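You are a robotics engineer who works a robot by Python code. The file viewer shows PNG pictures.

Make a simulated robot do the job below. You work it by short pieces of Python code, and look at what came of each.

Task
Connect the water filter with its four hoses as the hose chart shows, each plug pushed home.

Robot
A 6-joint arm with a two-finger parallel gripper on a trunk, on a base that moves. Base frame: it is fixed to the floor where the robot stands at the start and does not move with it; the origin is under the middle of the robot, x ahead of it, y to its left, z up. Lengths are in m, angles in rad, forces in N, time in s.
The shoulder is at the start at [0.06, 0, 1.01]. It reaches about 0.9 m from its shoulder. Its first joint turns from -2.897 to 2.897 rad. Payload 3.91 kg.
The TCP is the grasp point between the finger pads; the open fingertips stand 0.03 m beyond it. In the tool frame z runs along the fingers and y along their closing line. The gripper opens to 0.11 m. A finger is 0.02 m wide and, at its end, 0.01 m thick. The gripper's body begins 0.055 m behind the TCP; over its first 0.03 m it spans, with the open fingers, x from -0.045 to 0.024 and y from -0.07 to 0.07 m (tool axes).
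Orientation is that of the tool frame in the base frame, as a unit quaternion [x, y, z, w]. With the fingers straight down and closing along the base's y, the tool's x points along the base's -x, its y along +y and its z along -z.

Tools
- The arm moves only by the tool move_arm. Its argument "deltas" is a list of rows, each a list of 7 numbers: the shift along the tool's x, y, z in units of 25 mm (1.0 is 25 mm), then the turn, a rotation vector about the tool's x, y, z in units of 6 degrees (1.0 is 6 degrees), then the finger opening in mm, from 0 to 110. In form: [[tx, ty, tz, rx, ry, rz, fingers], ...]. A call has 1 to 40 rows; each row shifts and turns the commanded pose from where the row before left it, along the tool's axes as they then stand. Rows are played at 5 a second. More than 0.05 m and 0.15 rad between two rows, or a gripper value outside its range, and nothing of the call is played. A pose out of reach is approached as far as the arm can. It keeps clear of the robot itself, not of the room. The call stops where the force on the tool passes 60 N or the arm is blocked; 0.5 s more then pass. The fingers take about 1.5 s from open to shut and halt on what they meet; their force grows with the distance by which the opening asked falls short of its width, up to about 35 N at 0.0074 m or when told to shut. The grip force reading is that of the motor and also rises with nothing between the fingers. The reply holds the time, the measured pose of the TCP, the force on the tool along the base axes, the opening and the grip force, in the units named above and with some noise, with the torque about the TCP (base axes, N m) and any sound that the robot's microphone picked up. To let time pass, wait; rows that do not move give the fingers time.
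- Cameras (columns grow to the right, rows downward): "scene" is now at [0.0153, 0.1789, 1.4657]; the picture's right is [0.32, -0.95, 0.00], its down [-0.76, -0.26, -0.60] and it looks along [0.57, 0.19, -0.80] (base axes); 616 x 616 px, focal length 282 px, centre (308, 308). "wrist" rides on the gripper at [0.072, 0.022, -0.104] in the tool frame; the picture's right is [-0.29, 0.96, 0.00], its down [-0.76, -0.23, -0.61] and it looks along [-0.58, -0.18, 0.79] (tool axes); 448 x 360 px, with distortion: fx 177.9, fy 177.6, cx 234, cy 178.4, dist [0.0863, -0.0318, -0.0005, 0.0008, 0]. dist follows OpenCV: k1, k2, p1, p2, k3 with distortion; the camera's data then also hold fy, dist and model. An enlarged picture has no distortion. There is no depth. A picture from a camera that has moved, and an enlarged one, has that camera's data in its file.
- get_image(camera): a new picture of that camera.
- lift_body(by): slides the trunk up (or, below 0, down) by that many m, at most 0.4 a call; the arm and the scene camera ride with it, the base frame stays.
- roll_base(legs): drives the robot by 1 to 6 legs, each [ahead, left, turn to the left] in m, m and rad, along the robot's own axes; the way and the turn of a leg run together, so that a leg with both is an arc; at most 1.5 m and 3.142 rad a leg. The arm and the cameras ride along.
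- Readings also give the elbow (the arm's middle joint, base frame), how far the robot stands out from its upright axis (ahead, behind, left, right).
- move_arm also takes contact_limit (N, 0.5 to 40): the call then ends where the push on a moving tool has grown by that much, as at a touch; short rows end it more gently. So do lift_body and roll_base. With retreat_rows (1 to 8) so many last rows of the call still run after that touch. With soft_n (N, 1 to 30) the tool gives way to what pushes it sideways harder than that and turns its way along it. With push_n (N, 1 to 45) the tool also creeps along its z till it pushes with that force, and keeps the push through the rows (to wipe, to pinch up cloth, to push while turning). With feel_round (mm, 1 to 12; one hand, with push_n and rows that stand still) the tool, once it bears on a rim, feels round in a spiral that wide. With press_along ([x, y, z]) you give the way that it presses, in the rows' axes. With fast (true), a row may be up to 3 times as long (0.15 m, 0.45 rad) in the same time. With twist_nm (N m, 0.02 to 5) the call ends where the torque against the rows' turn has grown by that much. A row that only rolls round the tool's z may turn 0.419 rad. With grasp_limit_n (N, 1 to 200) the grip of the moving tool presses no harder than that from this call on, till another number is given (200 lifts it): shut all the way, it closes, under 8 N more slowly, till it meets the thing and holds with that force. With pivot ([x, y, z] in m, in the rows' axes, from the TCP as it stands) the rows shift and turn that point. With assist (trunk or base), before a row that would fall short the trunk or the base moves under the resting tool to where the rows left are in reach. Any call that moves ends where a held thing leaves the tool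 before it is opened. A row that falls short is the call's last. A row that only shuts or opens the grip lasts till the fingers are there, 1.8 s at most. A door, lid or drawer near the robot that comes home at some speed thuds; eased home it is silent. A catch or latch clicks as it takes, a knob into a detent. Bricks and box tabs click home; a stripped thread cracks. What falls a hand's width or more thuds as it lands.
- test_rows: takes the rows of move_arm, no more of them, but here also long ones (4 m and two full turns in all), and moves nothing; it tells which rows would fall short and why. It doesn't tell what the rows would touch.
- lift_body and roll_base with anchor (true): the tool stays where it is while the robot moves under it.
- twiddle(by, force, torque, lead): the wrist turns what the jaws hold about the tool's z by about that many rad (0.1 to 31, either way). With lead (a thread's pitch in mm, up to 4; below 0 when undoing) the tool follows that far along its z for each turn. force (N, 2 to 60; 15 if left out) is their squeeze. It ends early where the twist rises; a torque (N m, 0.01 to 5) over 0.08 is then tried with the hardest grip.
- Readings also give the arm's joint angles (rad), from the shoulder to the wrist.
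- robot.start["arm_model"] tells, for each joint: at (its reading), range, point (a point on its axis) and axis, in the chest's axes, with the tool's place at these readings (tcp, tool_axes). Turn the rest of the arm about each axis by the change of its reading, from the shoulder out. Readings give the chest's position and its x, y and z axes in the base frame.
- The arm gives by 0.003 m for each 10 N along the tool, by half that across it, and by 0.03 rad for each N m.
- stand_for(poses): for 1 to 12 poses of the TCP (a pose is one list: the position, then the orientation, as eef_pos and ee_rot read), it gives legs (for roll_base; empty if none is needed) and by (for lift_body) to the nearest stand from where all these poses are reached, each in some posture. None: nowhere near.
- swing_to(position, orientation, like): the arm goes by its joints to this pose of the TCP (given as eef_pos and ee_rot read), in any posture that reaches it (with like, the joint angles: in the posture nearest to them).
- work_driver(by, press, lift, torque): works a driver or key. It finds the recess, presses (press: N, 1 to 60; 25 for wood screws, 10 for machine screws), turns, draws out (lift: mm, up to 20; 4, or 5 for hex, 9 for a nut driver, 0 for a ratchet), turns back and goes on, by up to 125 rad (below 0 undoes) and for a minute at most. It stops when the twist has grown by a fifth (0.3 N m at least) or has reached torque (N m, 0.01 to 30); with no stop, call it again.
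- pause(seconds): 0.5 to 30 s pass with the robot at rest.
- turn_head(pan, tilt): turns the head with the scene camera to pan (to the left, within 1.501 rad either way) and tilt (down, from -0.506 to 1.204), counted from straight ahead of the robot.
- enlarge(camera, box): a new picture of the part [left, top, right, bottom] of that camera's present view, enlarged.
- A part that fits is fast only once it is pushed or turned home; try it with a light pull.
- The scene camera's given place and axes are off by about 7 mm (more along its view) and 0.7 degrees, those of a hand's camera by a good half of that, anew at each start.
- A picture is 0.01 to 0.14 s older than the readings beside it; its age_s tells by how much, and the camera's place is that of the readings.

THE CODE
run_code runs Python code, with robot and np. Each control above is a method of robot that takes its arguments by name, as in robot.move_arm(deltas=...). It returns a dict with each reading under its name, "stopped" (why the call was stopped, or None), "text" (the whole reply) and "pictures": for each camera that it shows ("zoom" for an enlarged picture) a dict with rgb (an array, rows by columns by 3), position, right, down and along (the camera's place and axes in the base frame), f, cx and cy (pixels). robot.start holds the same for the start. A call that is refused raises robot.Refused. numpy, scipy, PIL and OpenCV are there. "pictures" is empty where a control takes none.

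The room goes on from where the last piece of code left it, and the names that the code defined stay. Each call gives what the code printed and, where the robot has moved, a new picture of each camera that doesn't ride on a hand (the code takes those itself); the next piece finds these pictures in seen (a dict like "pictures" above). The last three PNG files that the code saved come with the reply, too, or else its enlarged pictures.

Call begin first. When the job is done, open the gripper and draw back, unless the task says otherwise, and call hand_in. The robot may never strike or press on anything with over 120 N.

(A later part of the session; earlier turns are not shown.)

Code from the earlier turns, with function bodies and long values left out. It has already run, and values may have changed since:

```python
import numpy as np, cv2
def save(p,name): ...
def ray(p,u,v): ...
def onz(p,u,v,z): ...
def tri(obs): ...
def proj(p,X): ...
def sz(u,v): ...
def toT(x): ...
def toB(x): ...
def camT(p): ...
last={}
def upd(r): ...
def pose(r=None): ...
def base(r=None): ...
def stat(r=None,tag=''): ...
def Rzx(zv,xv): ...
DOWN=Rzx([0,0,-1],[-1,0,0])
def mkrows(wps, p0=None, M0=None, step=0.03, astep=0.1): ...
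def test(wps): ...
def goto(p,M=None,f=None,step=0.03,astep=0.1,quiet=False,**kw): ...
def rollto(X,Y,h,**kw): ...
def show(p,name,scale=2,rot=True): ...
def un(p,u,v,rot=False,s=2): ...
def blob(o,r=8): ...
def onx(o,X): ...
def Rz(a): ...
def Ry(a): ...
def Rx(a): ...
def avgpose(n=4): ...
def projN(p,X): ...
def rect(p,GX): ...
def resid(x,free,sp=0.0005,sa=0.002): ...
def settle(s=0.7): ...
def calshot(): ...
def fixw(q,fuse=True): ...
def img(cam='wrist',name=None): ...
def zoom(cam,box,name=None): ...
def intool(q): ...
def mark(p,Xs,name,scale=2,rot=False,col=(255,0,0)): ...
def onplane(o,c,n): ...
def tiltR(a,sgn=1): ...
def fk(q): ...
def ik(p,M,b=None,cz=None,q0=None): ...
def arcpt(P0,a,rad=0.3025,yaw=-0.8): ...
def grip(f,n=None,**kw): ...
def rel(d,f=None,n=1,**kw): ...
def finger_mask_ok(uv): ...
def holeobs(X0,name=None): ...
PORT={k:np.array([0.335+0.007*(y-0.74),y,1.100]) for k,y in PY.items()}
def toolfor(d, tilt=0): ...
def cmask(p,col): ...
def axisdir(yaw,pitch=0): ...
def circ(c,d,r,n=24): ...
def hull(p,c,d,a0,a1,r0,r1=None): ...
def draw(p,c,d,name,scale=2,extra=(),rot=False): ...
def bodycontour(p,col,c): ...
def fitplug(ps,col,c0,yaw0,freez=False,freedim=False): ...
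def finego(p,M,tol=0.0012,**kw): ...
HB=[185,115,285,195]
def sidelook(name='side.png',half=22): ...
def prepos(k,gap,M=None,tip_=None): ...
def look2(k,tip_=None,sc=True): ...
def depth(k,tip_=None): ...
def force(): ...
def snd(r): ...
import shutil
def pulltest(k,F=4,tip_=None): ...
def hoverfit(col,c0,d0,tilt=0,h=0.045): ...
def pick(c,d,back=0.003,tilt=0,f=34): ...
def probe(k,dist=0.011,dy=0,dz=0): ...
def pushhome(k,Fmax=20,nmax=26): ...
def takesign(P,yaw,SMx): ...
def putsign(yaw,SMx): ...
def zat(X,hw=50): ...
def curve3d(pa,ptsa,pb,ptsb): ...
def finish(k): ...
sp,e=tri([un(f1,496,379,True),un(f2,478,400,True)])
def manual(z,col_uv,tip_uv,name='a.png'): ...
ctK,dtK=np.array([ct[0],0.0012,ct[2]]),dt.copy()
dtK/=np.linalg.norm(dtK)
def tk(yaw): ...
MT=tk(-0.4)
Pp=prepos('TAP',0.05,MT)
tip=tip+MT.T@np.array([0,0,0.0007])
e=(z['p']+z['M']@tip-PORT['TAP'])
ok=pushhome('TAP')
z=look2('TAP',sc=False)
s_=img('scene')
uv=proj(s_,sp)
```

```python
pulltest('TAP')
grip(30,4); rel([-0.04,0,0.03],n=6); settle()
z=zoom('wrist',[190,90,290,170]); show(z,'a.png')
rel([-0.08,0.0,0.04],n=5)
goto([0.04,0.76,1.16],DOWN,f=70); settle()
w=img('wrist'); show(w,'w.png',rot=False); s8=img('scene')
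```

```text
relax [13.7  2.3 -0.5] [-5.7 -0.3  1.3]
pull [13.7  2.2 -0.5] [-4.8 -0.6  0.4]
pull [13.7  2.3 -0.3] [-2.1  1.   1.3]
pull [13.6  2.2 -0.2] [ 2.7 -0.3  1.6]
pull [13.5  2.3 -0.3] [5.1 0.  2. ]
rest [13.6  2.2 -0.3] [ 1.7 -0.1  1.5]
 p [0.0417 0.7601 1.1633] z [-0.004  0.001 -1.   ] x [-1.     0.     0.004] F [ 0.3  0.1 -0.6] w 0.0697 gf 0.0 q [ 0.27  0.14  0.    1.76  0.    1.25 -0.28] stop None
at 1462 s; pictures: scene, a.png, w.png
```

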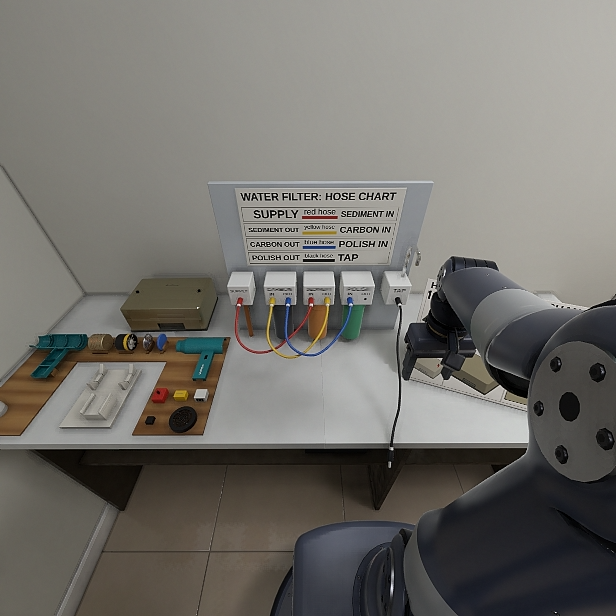

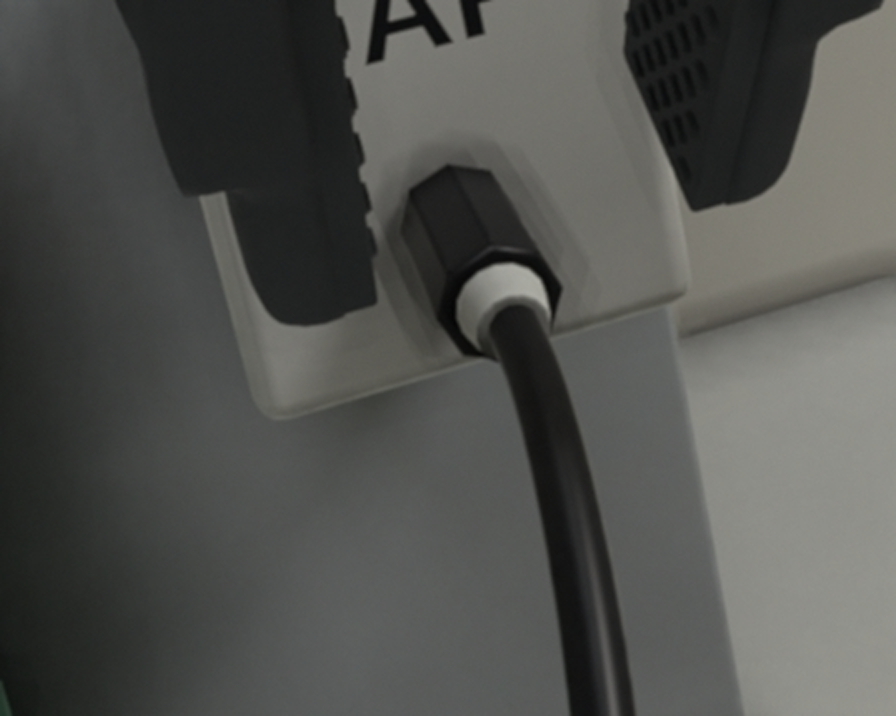

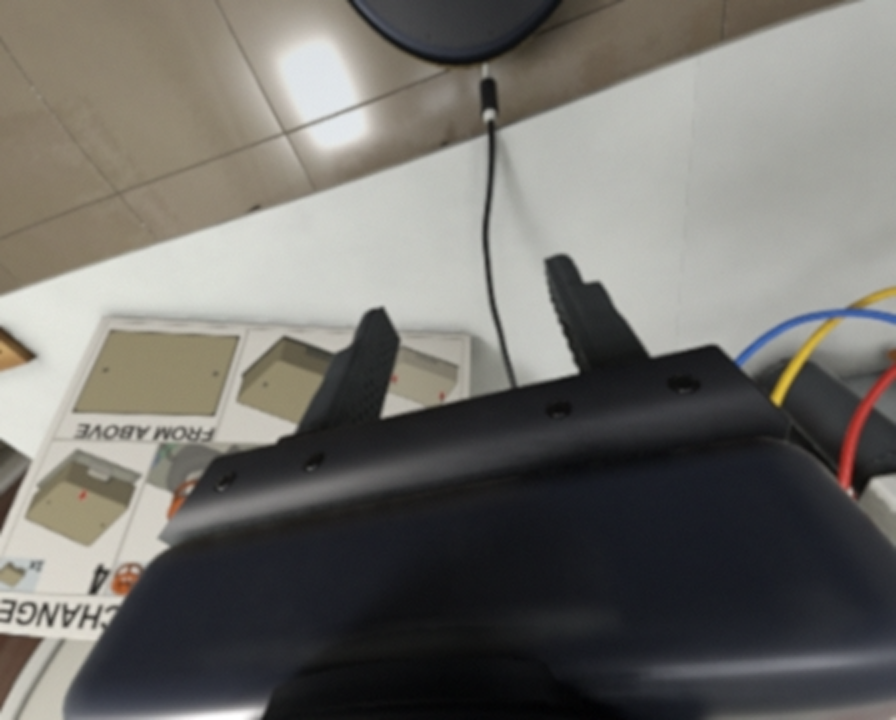

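```python
c0,e=tri([un(w,489,95),(s8,390,457)]); print(c0,e)
goto([0.03,0.80,1.25],DOWN)
rollto(-0.40,0.665,0.0)
goto([c0[0],c0[1],1.12],Rz(90)@DOWN,f=70)
goto([c0[0],c0[1]-0.015,0.965],Rz(90)@DOWN); settle()
q1=zat(c0); show(q1,'a.png',rot=False)
goto([c0[0]+0.005,c0[1],0.975],Rz(165)@DOWN); settle()
q2=zat(c0); show(q2,'b.png',rot=False)
```

```text
[-0.0136  0.7989  0.8876] [0.0015, 0.0015]
 p [0.0277 0.8008 1.2492] z [-0.002 -0.001 -1.   ] x [-1.     0.     0.002] F [-0.2 -0.   0.2] w 0.0697 gf 0.1 q [ 0.16  0.02  0.    1.61 -0.    1.51 -0.17] stop None
base [-0.398   0.6659 -0.0124] None
 p [-0.0155  0.7967  1.1188] z [-0.002  0.001 -1.   ] x [ 0.002 -1.    -0.001] F [ 0.8 -0.1 -0.1] w 0.0697 gf 0.2 q [-0.39  0.25  0.    1.78  0.    1.11 -1.2 ] stop None
 p [-0.0129  0.7842  0.9637] z [-0.001 -0.002 -1.   ] x [ 0.002 -1.     0.002] F [-0.8 -0.2  0.8] w 0.0697 gf 0.1 q [-0.35  0.58  0.    1.94  0.    0.62 -1.23] stop None
 p [-0.0076  0.799   0.9771] z [ 0.001 -0.004 -1.   ] x [ 0.965 -0.264  0.002] F [ 0.  -0.2  0.2] w 0.0697 gf 0.0 q [-0.39  0.56  0.    1.9  -0.    0.68 -2.5 ] stop None
at 1475 s; pictures: scene, a.png, b.png
```

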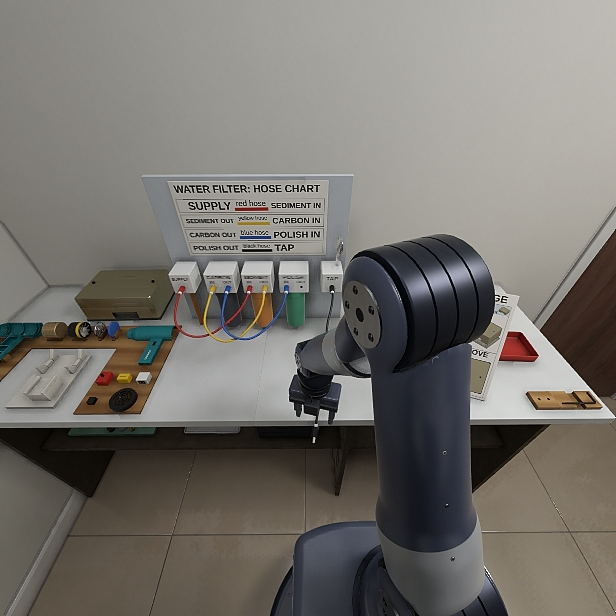

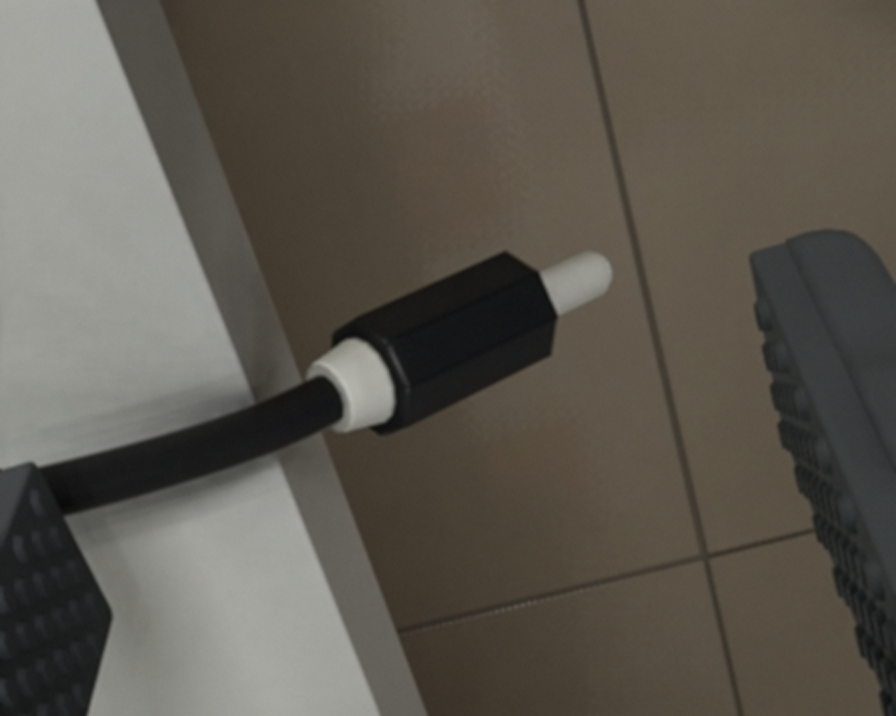

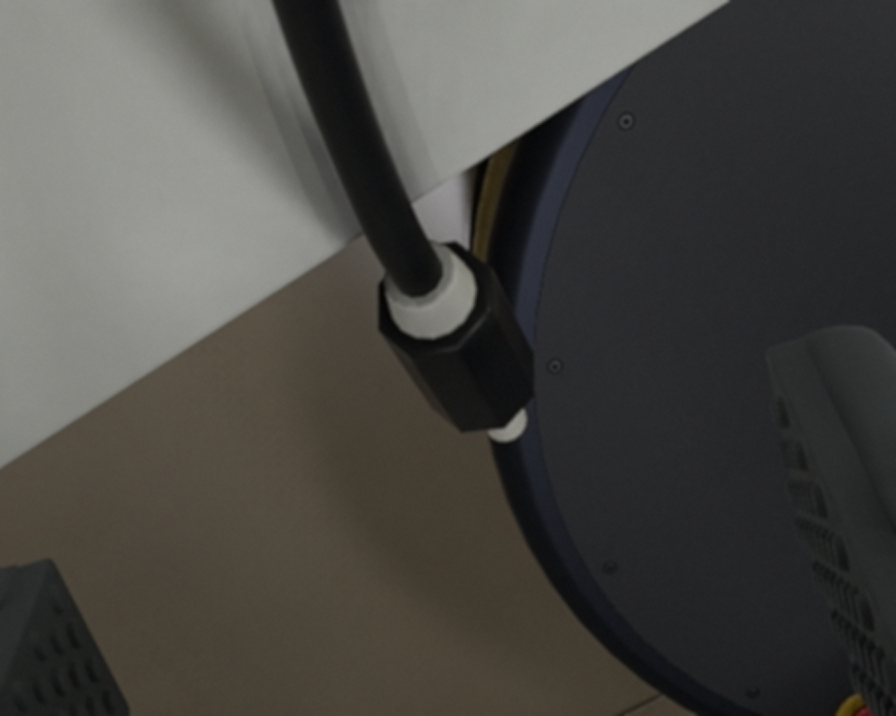

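```python
ca,e1=tri([un(q1,328,398),un(q2,418,274)]); ta,e2=tri([un(q1,597,272),un(q2,506,423)])
d=(ta-ca)/np.linalg.norm(ta-ca); c=ca+d*(0.0062+0.01275)
print(ca,e1,ta,e2,np.linalg.norm(ta-ca),d,c,'yaw',np.degrees(np.arctan2(d[1],d[0])),'pitch',np.degrees(np.arcsin(d[2])))
draw(q1,c,d,'a.png');draw(q2,c,d,'b.png')
print('edge',onz(*un(q1,250,400),0.9),onz(*un(q2,300,275),0.9))
```

```text
[0.001  0.7953 0.8972] [0.0002, 0.0002] [-0.0338  0.8027  0.8662] [0.0001, 0.0001] 0.04718218383514088 [-0.7384  0.1567 -0.6559] [-0.013   0.7983  0.8848] yaw 168.01728656912655 pitch -40.98764164595919
edge [0.0095 0.7913 0.9   ] [0.0092 0.8067 0.9   ]
at 1475 s; pictures: a.png, b.png
```

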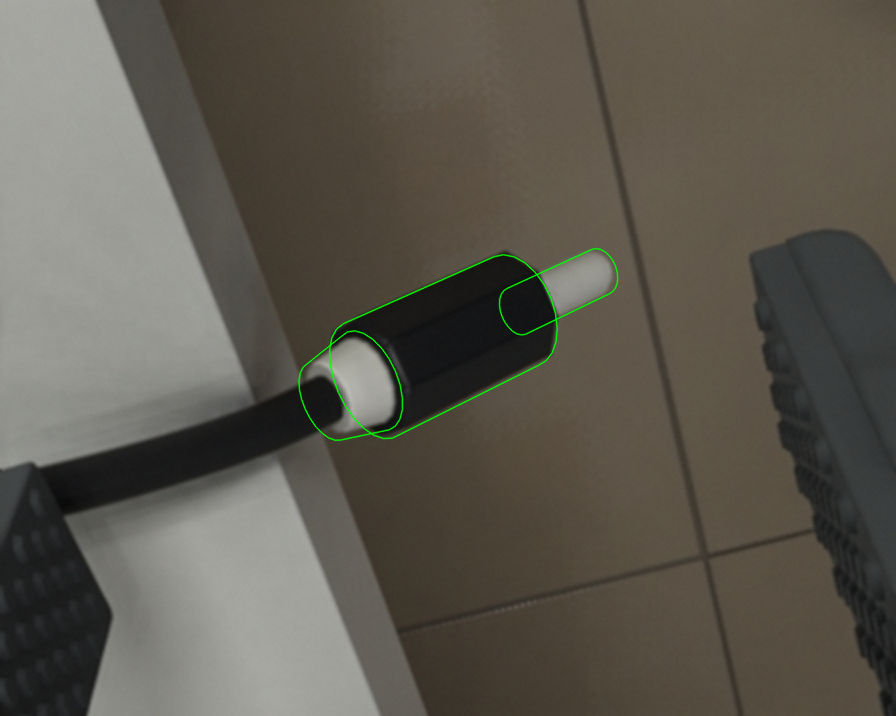

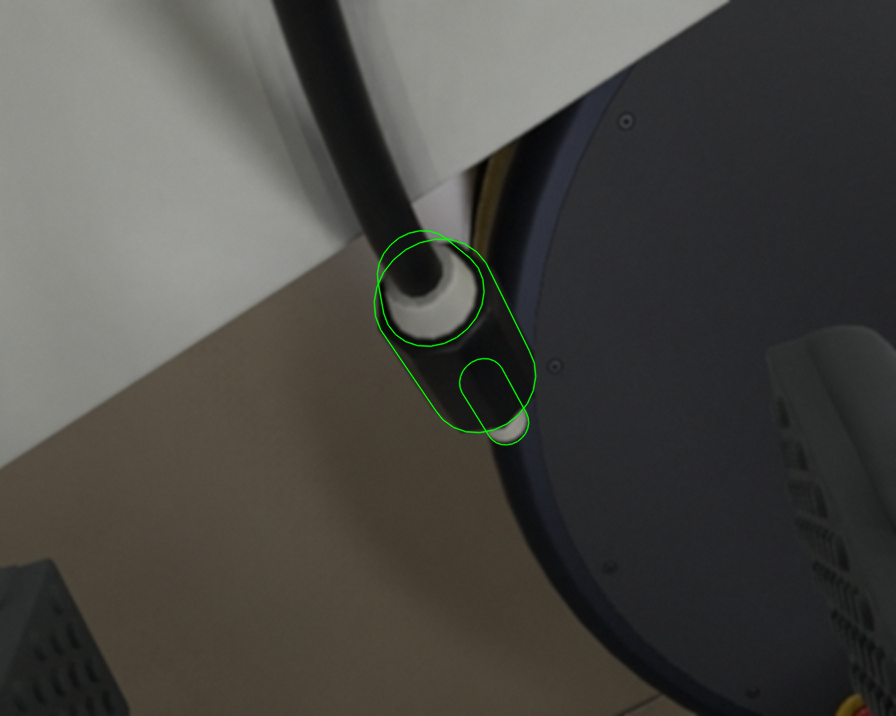

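```python
Mq=Rz(170)@DOWN
finego([c[0],c[1],0.945],Mq,f=28,step=0.01)
r=goto([c[0],c[1],c[2]+0.026],Mq,step=0.004,contact_limit=3)
grip(0,6); settle(); stat(); show(zoom('wrist',HB),'a.png',rot=False)
assert 0.012<last['gripper_width']<0.017
goto([-0.02,0.80,0.99],Mq,step=0.008)
goto([0.04,0.87,0.99],Rz(130)@toolfor([1,0],15),step=0.008,astep=0.05)
Mp=Rz(100)@toolfor([1,0],38)
goto([0.08,0.90,0.96],Mp,step=0.008,astep=0.05)
r=goto([0.08,0.90,0.928],Mp,step=0.003,contact_limit=2.5); settle()
grip(32,6); settle(1.0); show(zoom('wrist',[175,100,305,204]),'b.png',rot=False)
rel([0,-0.005,0.05],n=5); goto([0.075,0.915,1.0],Rz(100)@DOWN,f=44); settle(1.5)
w=img('wrist'); show(w,'w.png',rot=False)
```

```text
p [-0.012   0.7996  0.9113] z [-0.005  0.003 -1.   ] x [ 0.985 -0.173 -0.005] F [0.2 0.  0.5] w 0.0286 gf 0.0 q [-0.39  0.74  0.    1.92  0.01  0.49 -2.6 ] stop None
 p [-0.0125  0.7995  0.911 ] z [-0.006 -0.001 -1.   ] x [ 0.985 -0.172 -0.006] F [-0.7 -0.3  0.6] w 0.0146 gf 34.9 q [-0.39  0.74  0.    1.92  0.    0.49 -2.59] stop None
 p [-0.0206  0.7995  0.9908] z [ 0.002 -0.002 -1.   ] x [ 0.984 -0.176  0.003] F [-0.7  0.   0.3] w 0.0146 gf 34.6 q [-0.41  0.51  0.    1.94 -0.    0.7  -2.57] stop None
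 p [0.0408 0.8701 0.9901] z [-0.166  0.2   -0.966] x [ 0.622 -0.739 -0.26 ] F [-1.3 -0.   0. ] w 0.0146 gf 35.2 q [-0.38  0.71  0.    1.6   0.31  0.95 -2.1 ] stop None
 p [0.0801 0.9008 0.9598] z [-0.106  0.607 -0.787] x [ 0.134 -0.776 -0.616] F [ 0.7 -0.2  0.1] w 0.0146 gf 35.0 q [-0.25  0.87  0.    1.57  0.91  0.89 -2.17] stop None
 p [0.0788 0.8996 0.9297] z [-0.106  0.607 -0.787] x [ 0.134 -0.776 -0.616] F [-0.3 -0.7  0.1] w 0.0146 gf 34.9 q [-0.25  0.94  0.    1.57  0.95  0.86 -2.23] stop stopped in row 11: the force on the tool changed by as much as was asked; the commanded pose now lies on the row's line, as far along as the tool got
 p [0.0753 0.9161 1.    ] z [ 0.004  0.003 -1.   ] x [ 0.172 -0.985 -0.002] F [-0.5  0.1  0.4] w 0.0443 gf 0.1 q [-0.55  0.75  0.    1.45  0.    0.94 -1.21] stop None
at 1503 s; pictures: scene, a.png, b.png, w.png
```

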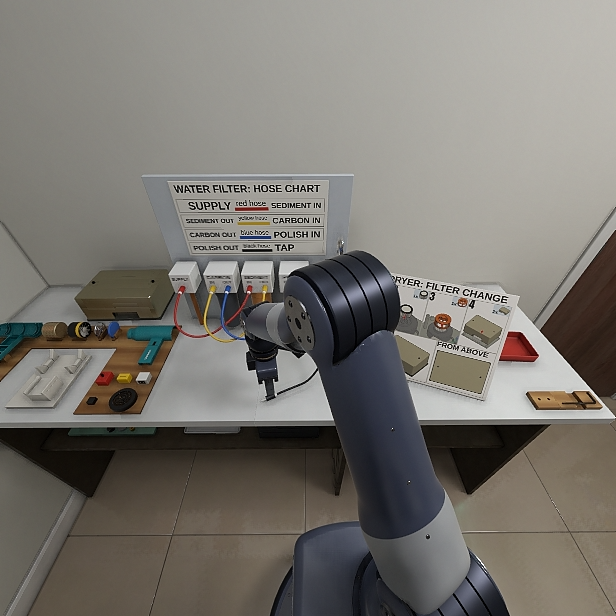

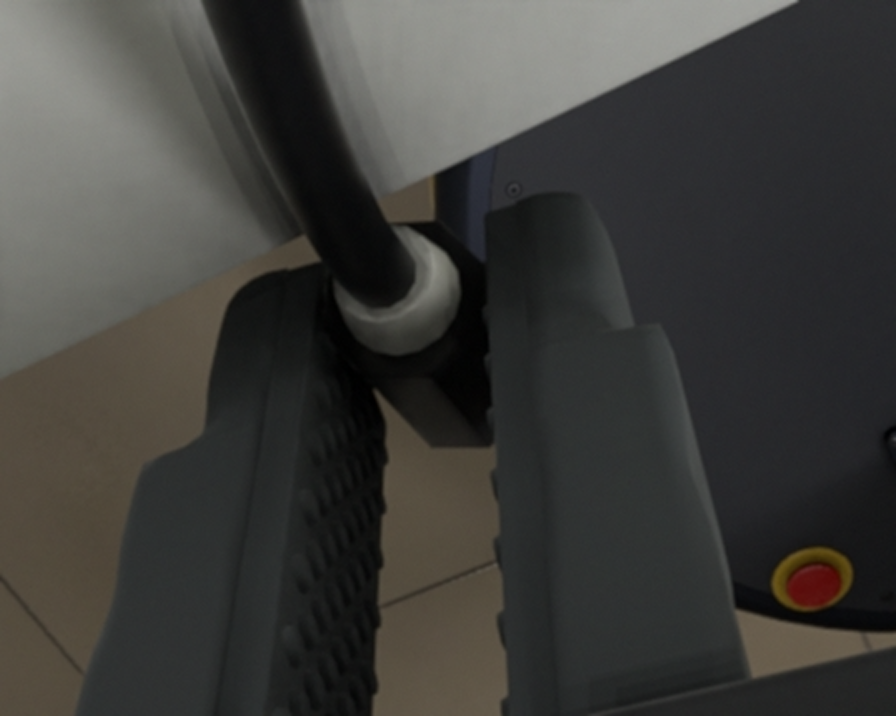

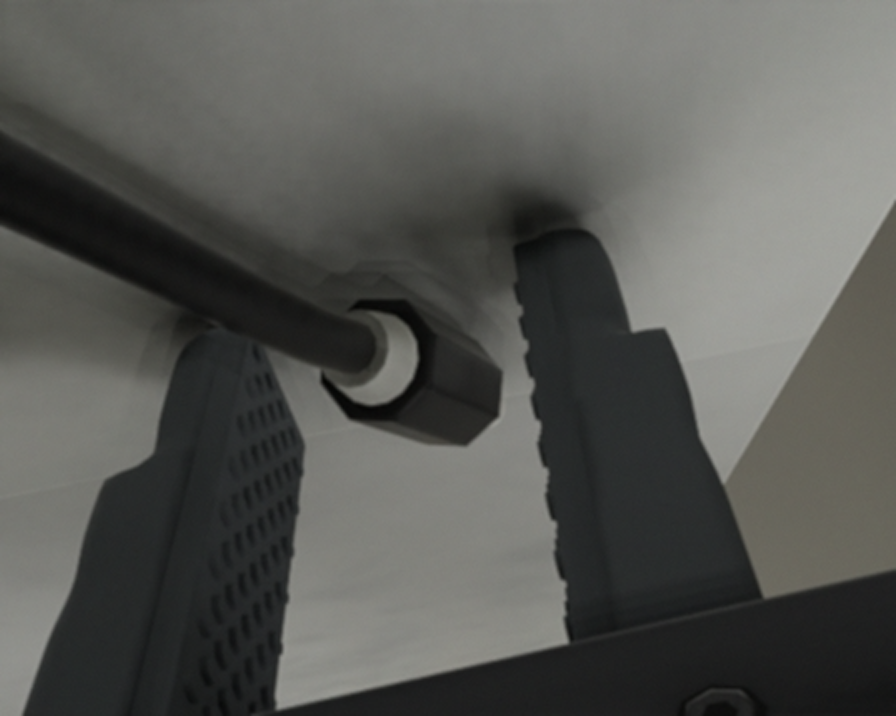

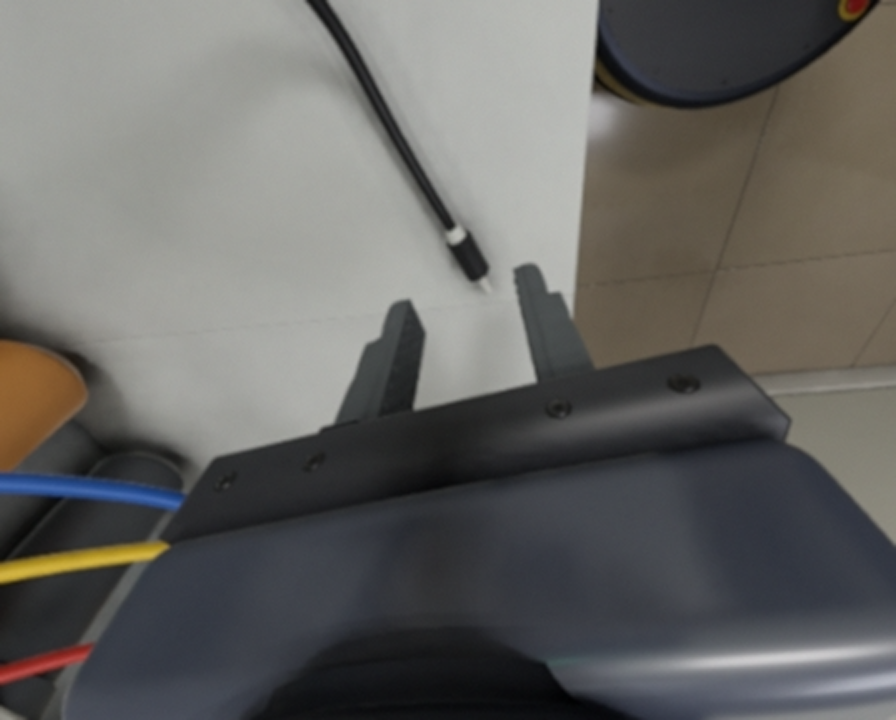

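```python
a=onz(*un(w,453,229),0.9075); b_=onz(*un(w,490,292),0.9075); c0=onz(*un(w,470,258),0.9075); d0=(b_-a)/np.linalg.norm(b_-a); print(c0,d0)
goto(c0+[0,0,0.065]+0.02*d0,toolfor(d0),step=0.015); settle()
z2=zat(c0); draw(z2,c0,d0,'a.png')
```

```text
[0.0742 0.922  0.9075] [-0.3795  0.9252  0.    ]
 p [0.0657 0.9412 0.9721] z [-0.001 -0.002 -1.   ] x [ 0.386 -0.922  0.002] F [ 0.3 -0.4  0. ] w 0.0443 gf 0.0 q [-0.61  0.81  0.    1.43 -0.    0.89 -1.37] stop None
at 1505 s; pictures: scene, a.png
```

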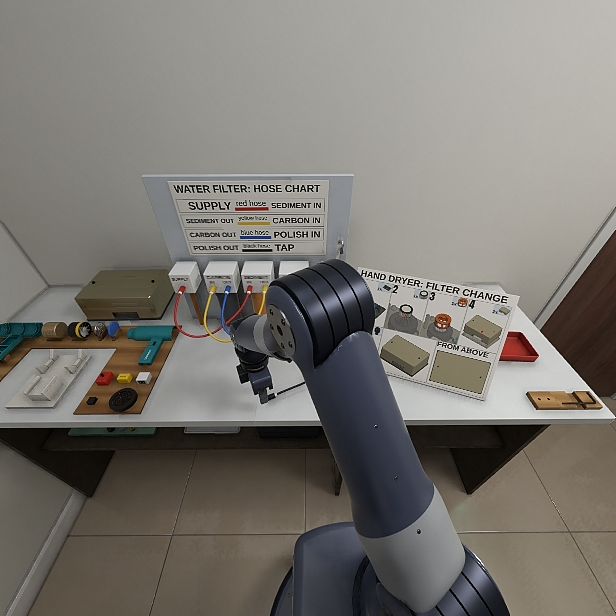

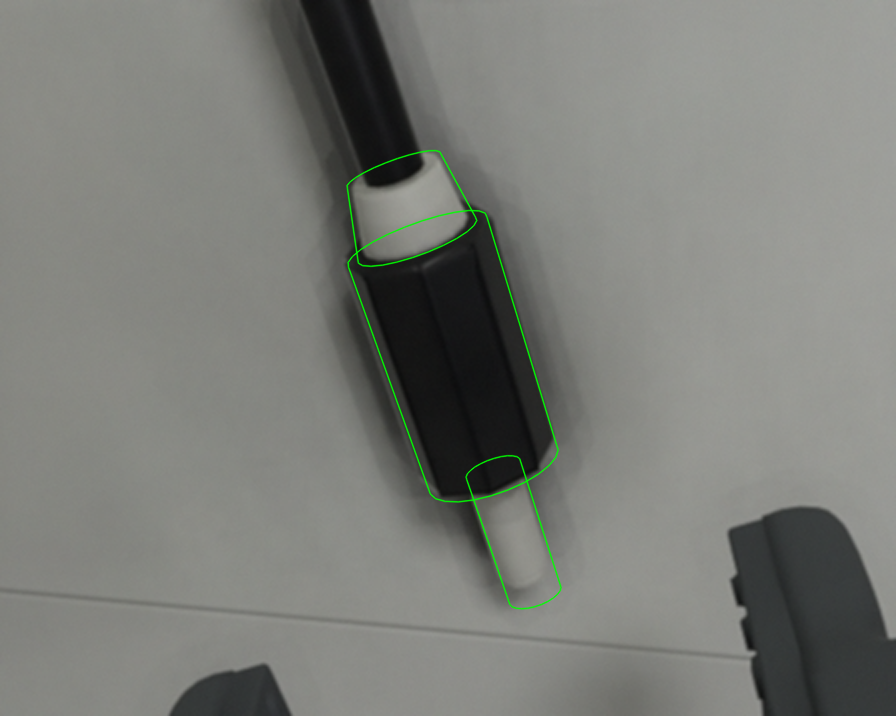

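```python
Ms=Rz(-80)@toolfor(d0)
goto(c0+[0,0,0.06]+0.015*Ms[:,0],Ms,f=70,step=0.015); settle()
z3=zat(c0); draw(z3,c0,d0,'a.png')
```

```text
p [0.0617 0.9118 0.9681] z [-0.001  0.002 -1.   ] x [-0.845 -0.534 -0.   ] F [-0.6  1.   0.3] w 0.0703 gf 0.0 q [-0.56  0.78  0.    1.51  0.    0.84 -0.02] stop None
at 1509 s; pictures: scene, a.png
```

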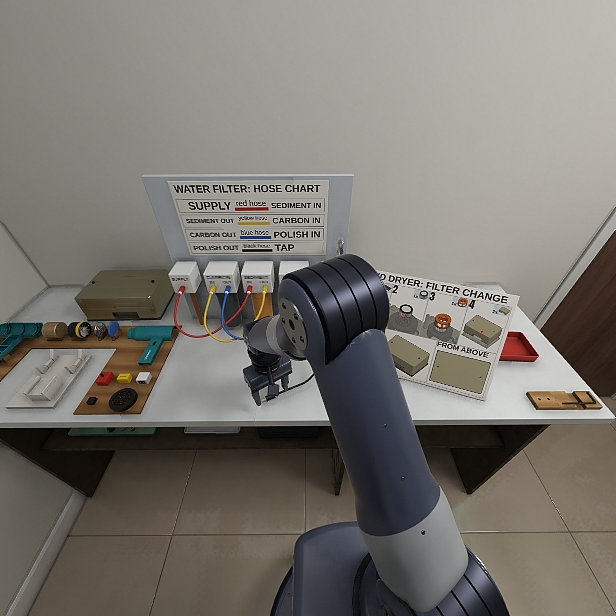

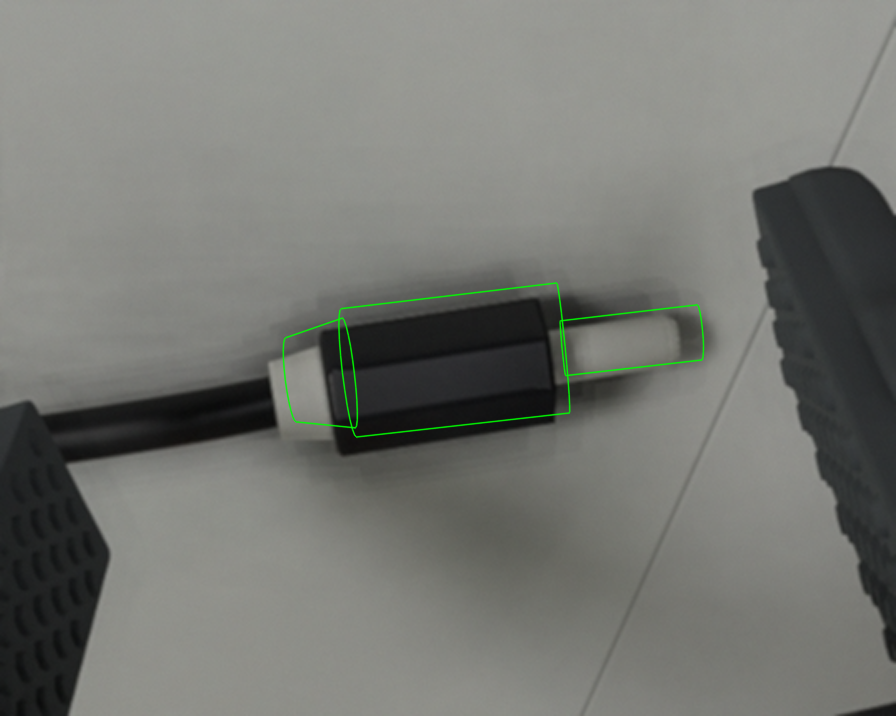

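```python
ca,e1=tri([un(z2,395,172),un(z3,275,402)]); ta,e2=tri([un(z2,527,577),un(z3,675,340)])
d=(ta-ca)/np.linalg.norm(ta-ca); c=ca+d*(0.0062+0.01275)
print(ca,e1,ta,e2,np.linalg.norm(ta-ca),d,c,'yaw',np.degrees(np.arctan2(d[1],d[0])),'pitch',np.degrees(np.arcsin(d[2])))
draw(z2,c,d,'a.png');draw(z3,c,d,'b.png')
```

```text
[0.081  0.9022 0.9148] [0.0001, 0.0001] [0.0644 0.9458 0.9088] [0.0, 0.0] 0.04707206382622611 [-0.3535  0.9267 -0.1277] [0.0743 0.9198 0.9124] yaw 110.88205063693889 pitch -7.339095065875742
at 1509 s; pictures: a.png, b.png
```

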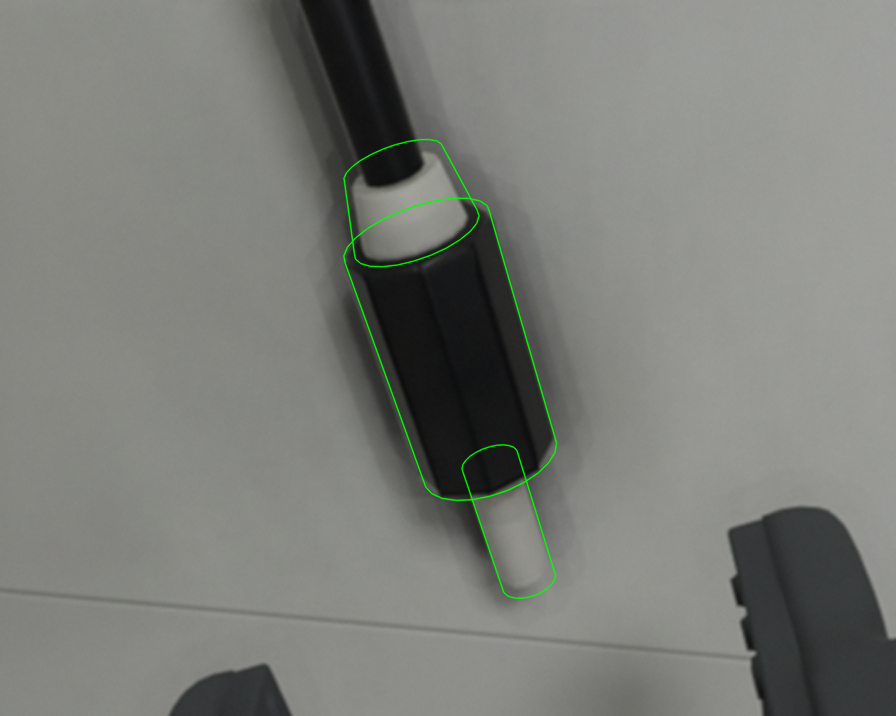

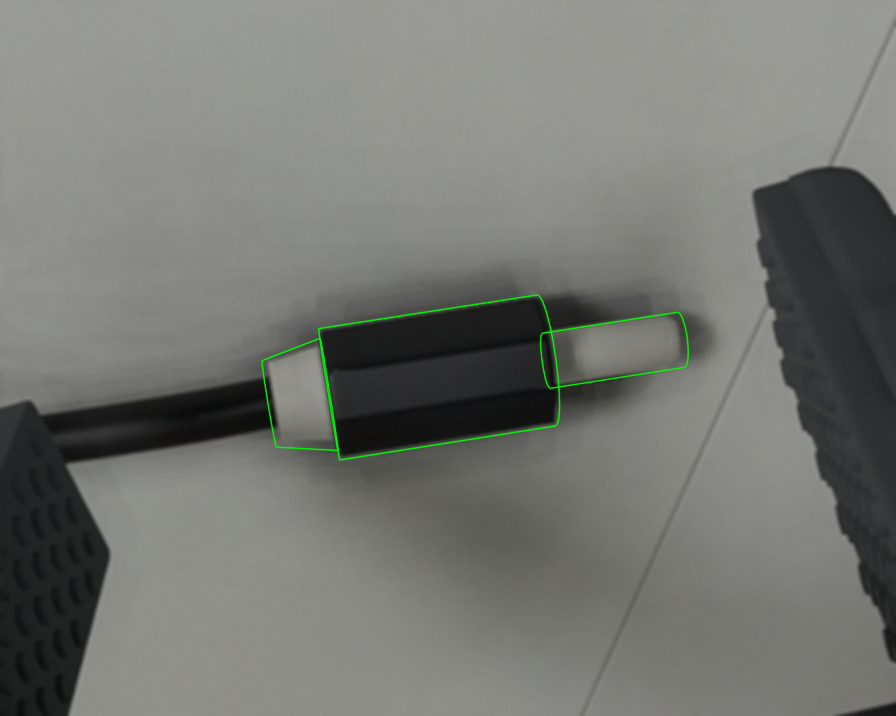

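```python
goto(c+[0,0,0.06],toolfor(d),f=32,step=0.015)
ct=pick(c,d,back=0.002,f=32)
rel([0,0,0.04],n=4); settle()
h2=zoom('wrist',HB); draw(intool(h2),np.array([-0.003,0.0008,0.0235]),np.array([-1.,0,0]),'c.png')
goto([0.07,0.86,1.10],Rz(95)@DOWN,step=0.01,astep=0.05)
cam=img('scene')['position']; P=np.array([0.10,0.86,1.19]); v=P-cam; yw=np.degrees(np.arctan2(v[1],v[0]))
Ms=Rz(yw)@Ry(15)@Rz(90)@DOWN
goto(P,Ms,step=0.01,astep=0.05); settle(1.0)
zs_,p,M=sidelook(); zs_=(lambda uv: zoom('scene',[uv[0]-25,uv[1]-25,uv[0]+25,uv[1]+25]))(proj(img('scene'),p+0.02*M[:,2]))
tips=[p+M@np.array([x,y,0.03]) for x in (-0.0105,0.0105) for y in (-0.016,0.016)]
draw(zs_,p+M@np.array([-0.002,0,0.022]),-M[:,0],'a.png',scale=2,extra=tips)
```

```text
p [0.0749 0.9215 0.9724] z [-0.002 -0.006 -1.   ] x [ 0.36  -0.933  0.005] F [-1.  -0.2 -0.1] w 0.0325 gf 0.0 q [-0.56  0.81  0.    1.44 -0.    0.89 -1.39] stop None
 p [0.0765 0.9184 0.9295] z [-0.001 -0.002 -1.   ] x [ 0.358 -0.934  0.002] F [-0.2  0.2  0.1] w 0.0325 gf 0.0 q [-0.55  0.89  0.    1.45  0.    0.8  -1.4 ] stop stopped in row 13: the force on the tool changed by as much as was asked; the commanded pose now lies on the row's line, as far along as the tool got
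 p [0.0766 0.9183 0.9302] z [-0.001 -0.002 -1.   ] x [ 0.36  -0.933  0.002] F [ 0.4 -0.5  1.9] w 0.0145 gf 32.5 q [-0.55  0.89  0.    1.45  0.    0.8  -1.4 ] stop None
plug in tool [-0.0022  0.0016  0.0227]
 p [0.0706 0.86   1.1011] z [-0.001  0.003 -1.   ] x [ 0.084 -0.996 -0.003] F [-0.  -0.7 -0.4] w 0.0145 gf 32.6 q [-0.45  0.52  0.    1.46  0.    1.16 -1.22] stop None
 p [0.0995 0.8589 1.1906] z [-0.261 -0.02  -0.965] x [ 0.08  -0.997 -0.001] F [-0.4 -0.2 -0.6] w 0.0145 gf 32.3 q [-0.39  0.65  0.    1.    0.08  1.74 -1.27] stop None
at 1529 s; pictures: scene, c.png, a.png
```

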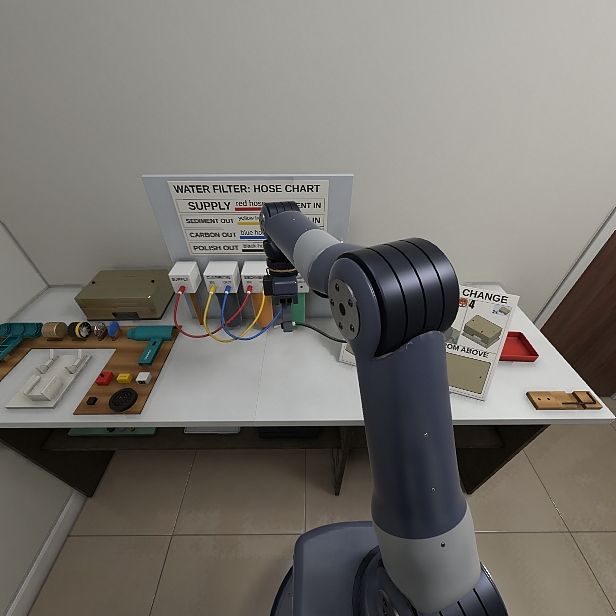

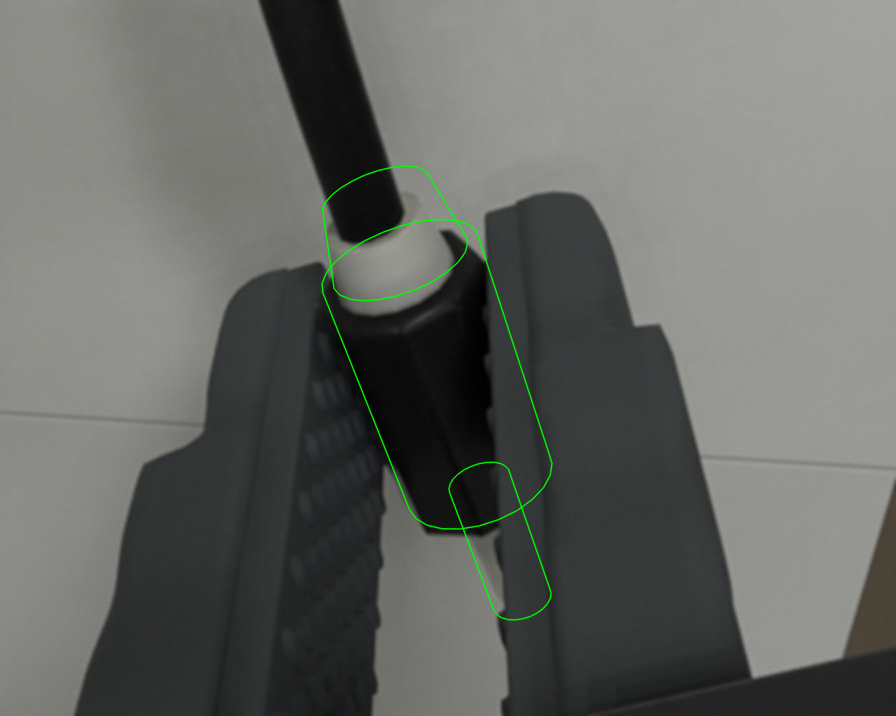

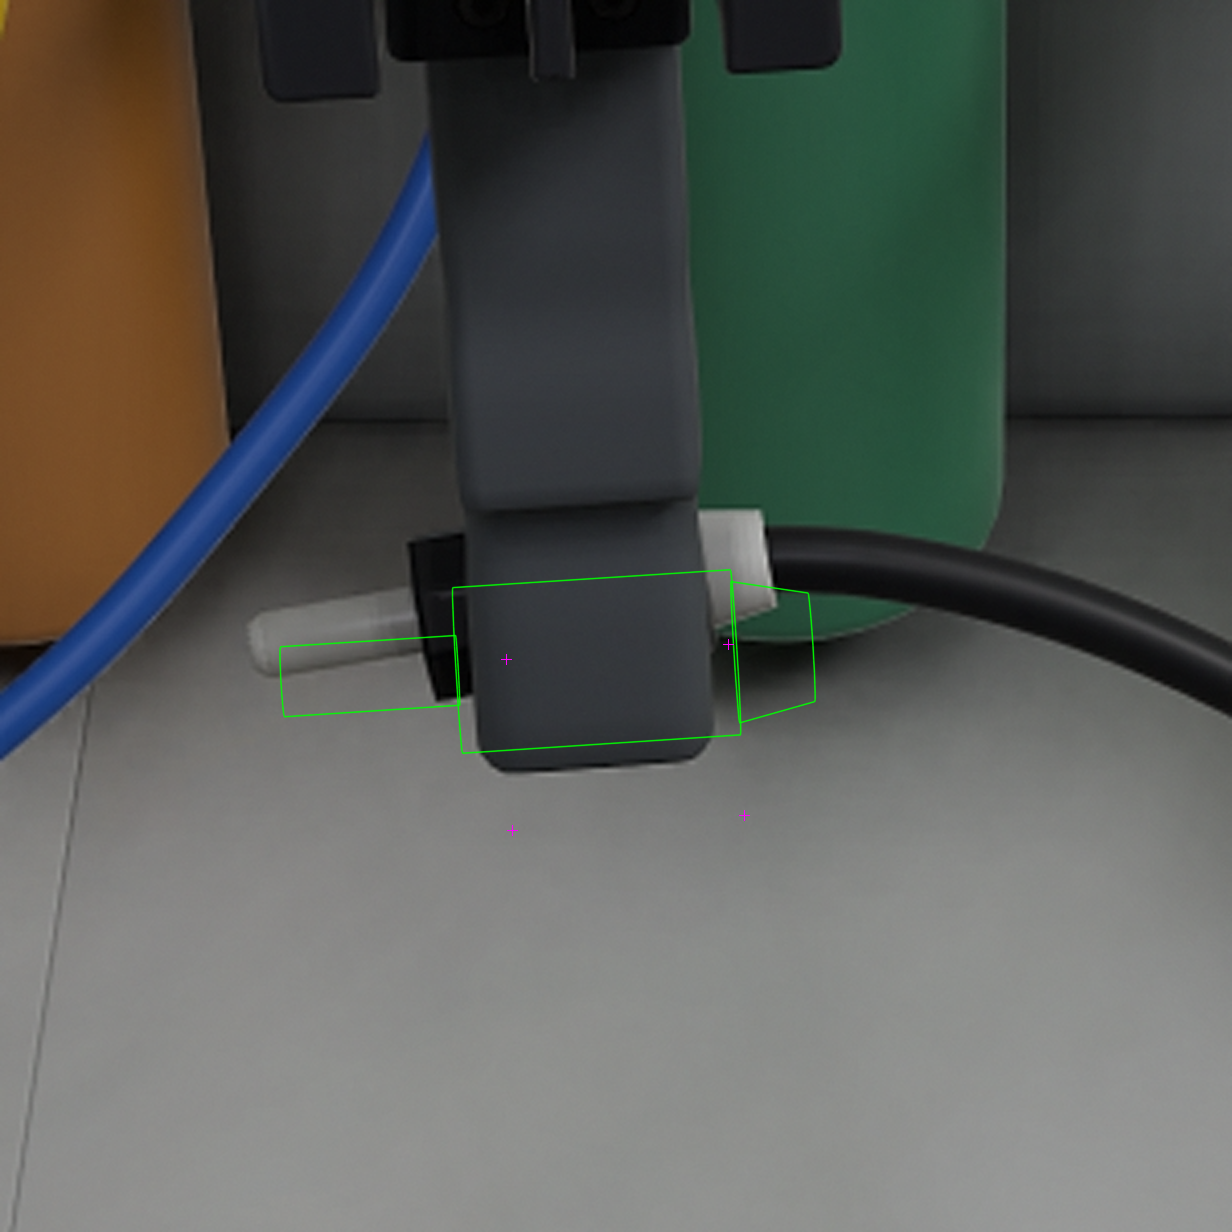

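```python
goto([0.10,0.83,1.17],Rz(50)@DOWN,step=0.01,astep=0.05)
upd(robot.roll_base(legs=[[0.068,0,0]])); print(base())
MP=Rz(-0.4)@toolfor([1,0],6.6); tip=np.array([-0.0303,0.0013,0.0236])
goto([0.21,0.825,1.15],Rz(20)@DOWN,step=0.01,astep=0.05)
goto(prepos('POUT',0.03,MP),MP,step=0.008,astep=0.05,contact_limit=4)
finego(prepos('POUT',0.003,MP),MP,step=0.004,contact_limit=3); settle(); stat(); print(depth('POUT'))
z=look2('POUT')
```

```text
p [0.1012 0.8311 1.1696] z [ 0.005 -0.003 -1.   ] x [-0.642 -0.766 -0.001] F [-0.4  0.7  0.1] w 0.0145 gf 32.3 q [-0.37  0.49  0.    1.29 -0.    1.36 -0.52] stop None
[-0.3312  0.6692 -0.0164]
 p [0.2097 0.8236 1.1504] z [-0.002 -0.001 -1.   ] x [-0.939 -0.344  0.002] F [-0.6  0.2 -0.3] w 0.0145 gf 31.9 q [-0.33  0.61  0.    1.17  0.    1.36 -0.04] stop None
 p [0.2724 0.8301 1.1211] z [ 0.115  0.003 -0.993] x [-0.993  0.008 -0.115] F [ 0.2 -0.3  0.2] w 0.0145 gf 32.5 q [-0.32  0.74  0.    1.06 -0.03  1.23  0.32] stop None
 p [0.2992 0.8296 1.1213] z [ 0.111  0.002 -0.994] x [-0.994  0.008 -0.111] F [-0.3  0.2 -0.7] w 0.0145 gf 32.4 q [-0.3   0.81  0.    0.93 -0.03  1.29  0.3 ] stop None
[-3.7  0.8  1.2]
tip-port mm [-3.2  0.6  1.1]
at 1544 s; pictures: scene, a.png, b.png
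```

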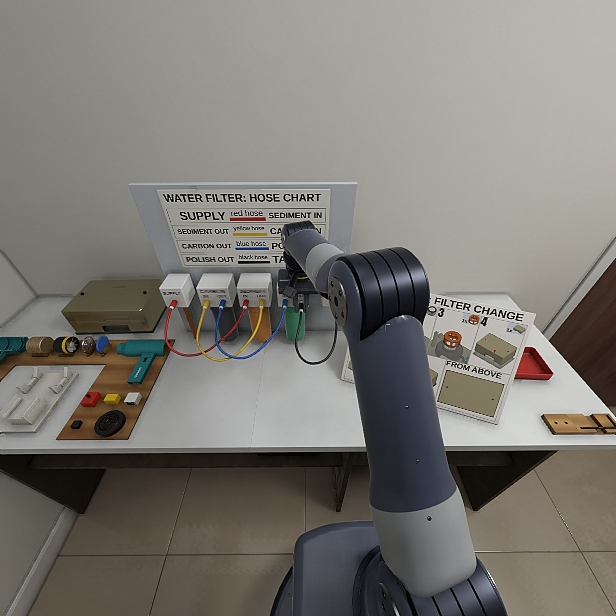

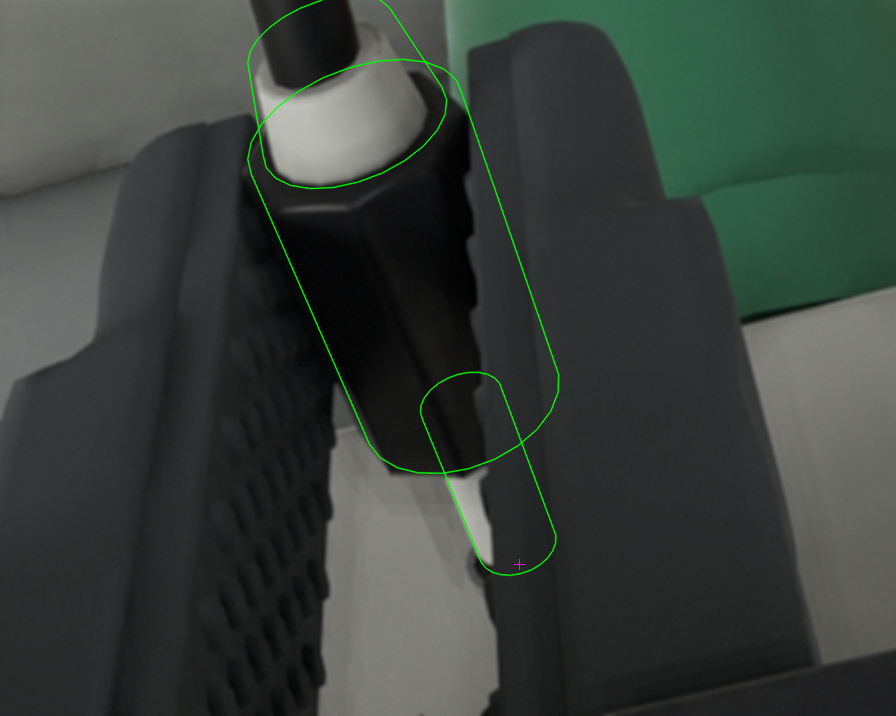

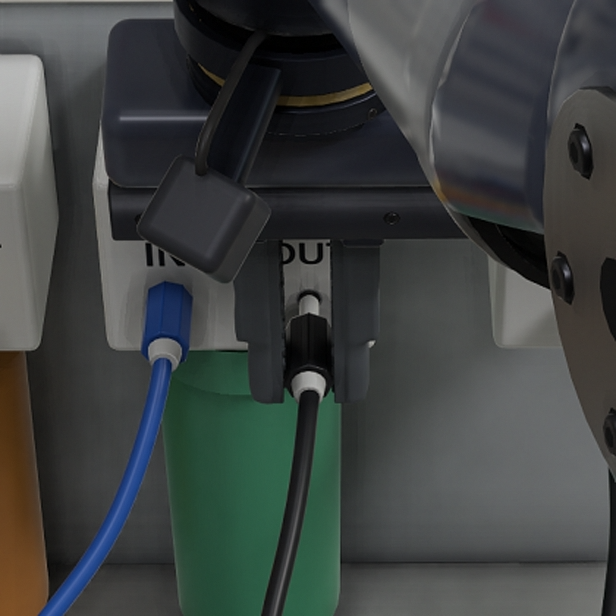

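```python
rel([0,0,-0.0015]); settle(); print(depth('POUT'))
z=look2('POUT'); shutil.copy('b.png','c.png')
dd=probe('POUT',dist=0.010)
if dd>2.5: ok=finish('POUT')
else: look2('POUT')
```

```text
[-3.   1.3 -1.4]
tip-port mm [-2.   1.7 -0.8]
probe True [ 2.7  0.5 -0. ] [-1.5 -2.2 -0.5] []
[ 2.7  0.6 -0.1] [-3.  -2.6 -0.2] [] 
[3.4 0.1 0.3] [-4.7 -2.9  0.5] [] 
[ 5.7 -0.2  1.1] [-3.3 -1.  -0.1] [] 
[7.9 0.9 0.3] [-4.3 -2.4  0.5] [] 
[7.7 0.7 1. ] [-7.2 -0.7  1.9] [] 
[ 9.1 -0.3  1.6] [-9.2 -0.5 -0.5] [] 
[ 9.6 -0.7  0.8] [-11.4  -1.2   0.2] [] 
[ 9.5 -0.5  0.9] [-13.7  -1.2   0.6] [] 
[13.4  0.6  0.4] [-10.5  -1.    0.1] ['heard: snap'] 
[13.6  0.5  0.4] [-11.7  -0.6  -0.2] [] 
[13.6  0.5  0.4] [-15.8  -0.9   1.2] [] 
[13.6  0.5  0.4] [-18.7  -0.4   0.3] [] 
[13.7  0.5  0.4] [-21.5  -1.8  -0.5] [] 
snap True
relax [13.6  0.4  0.4] [-4.2 -0.5 -0.9]
pull [13.6  0.4  0.3] [-2.7 -1.2  0.5]
pull [13.6  0.3  0.4] [ 2.3  3.  -1.4]
pull [13.6  0.4  0.5] [ 4.1  0.4 -1.1]
rest [13.6  0.4  0.5] [-0.4 -0.2 -0.3]
at 1568 s; pictures: scene, b.png, c.png, a.png
```

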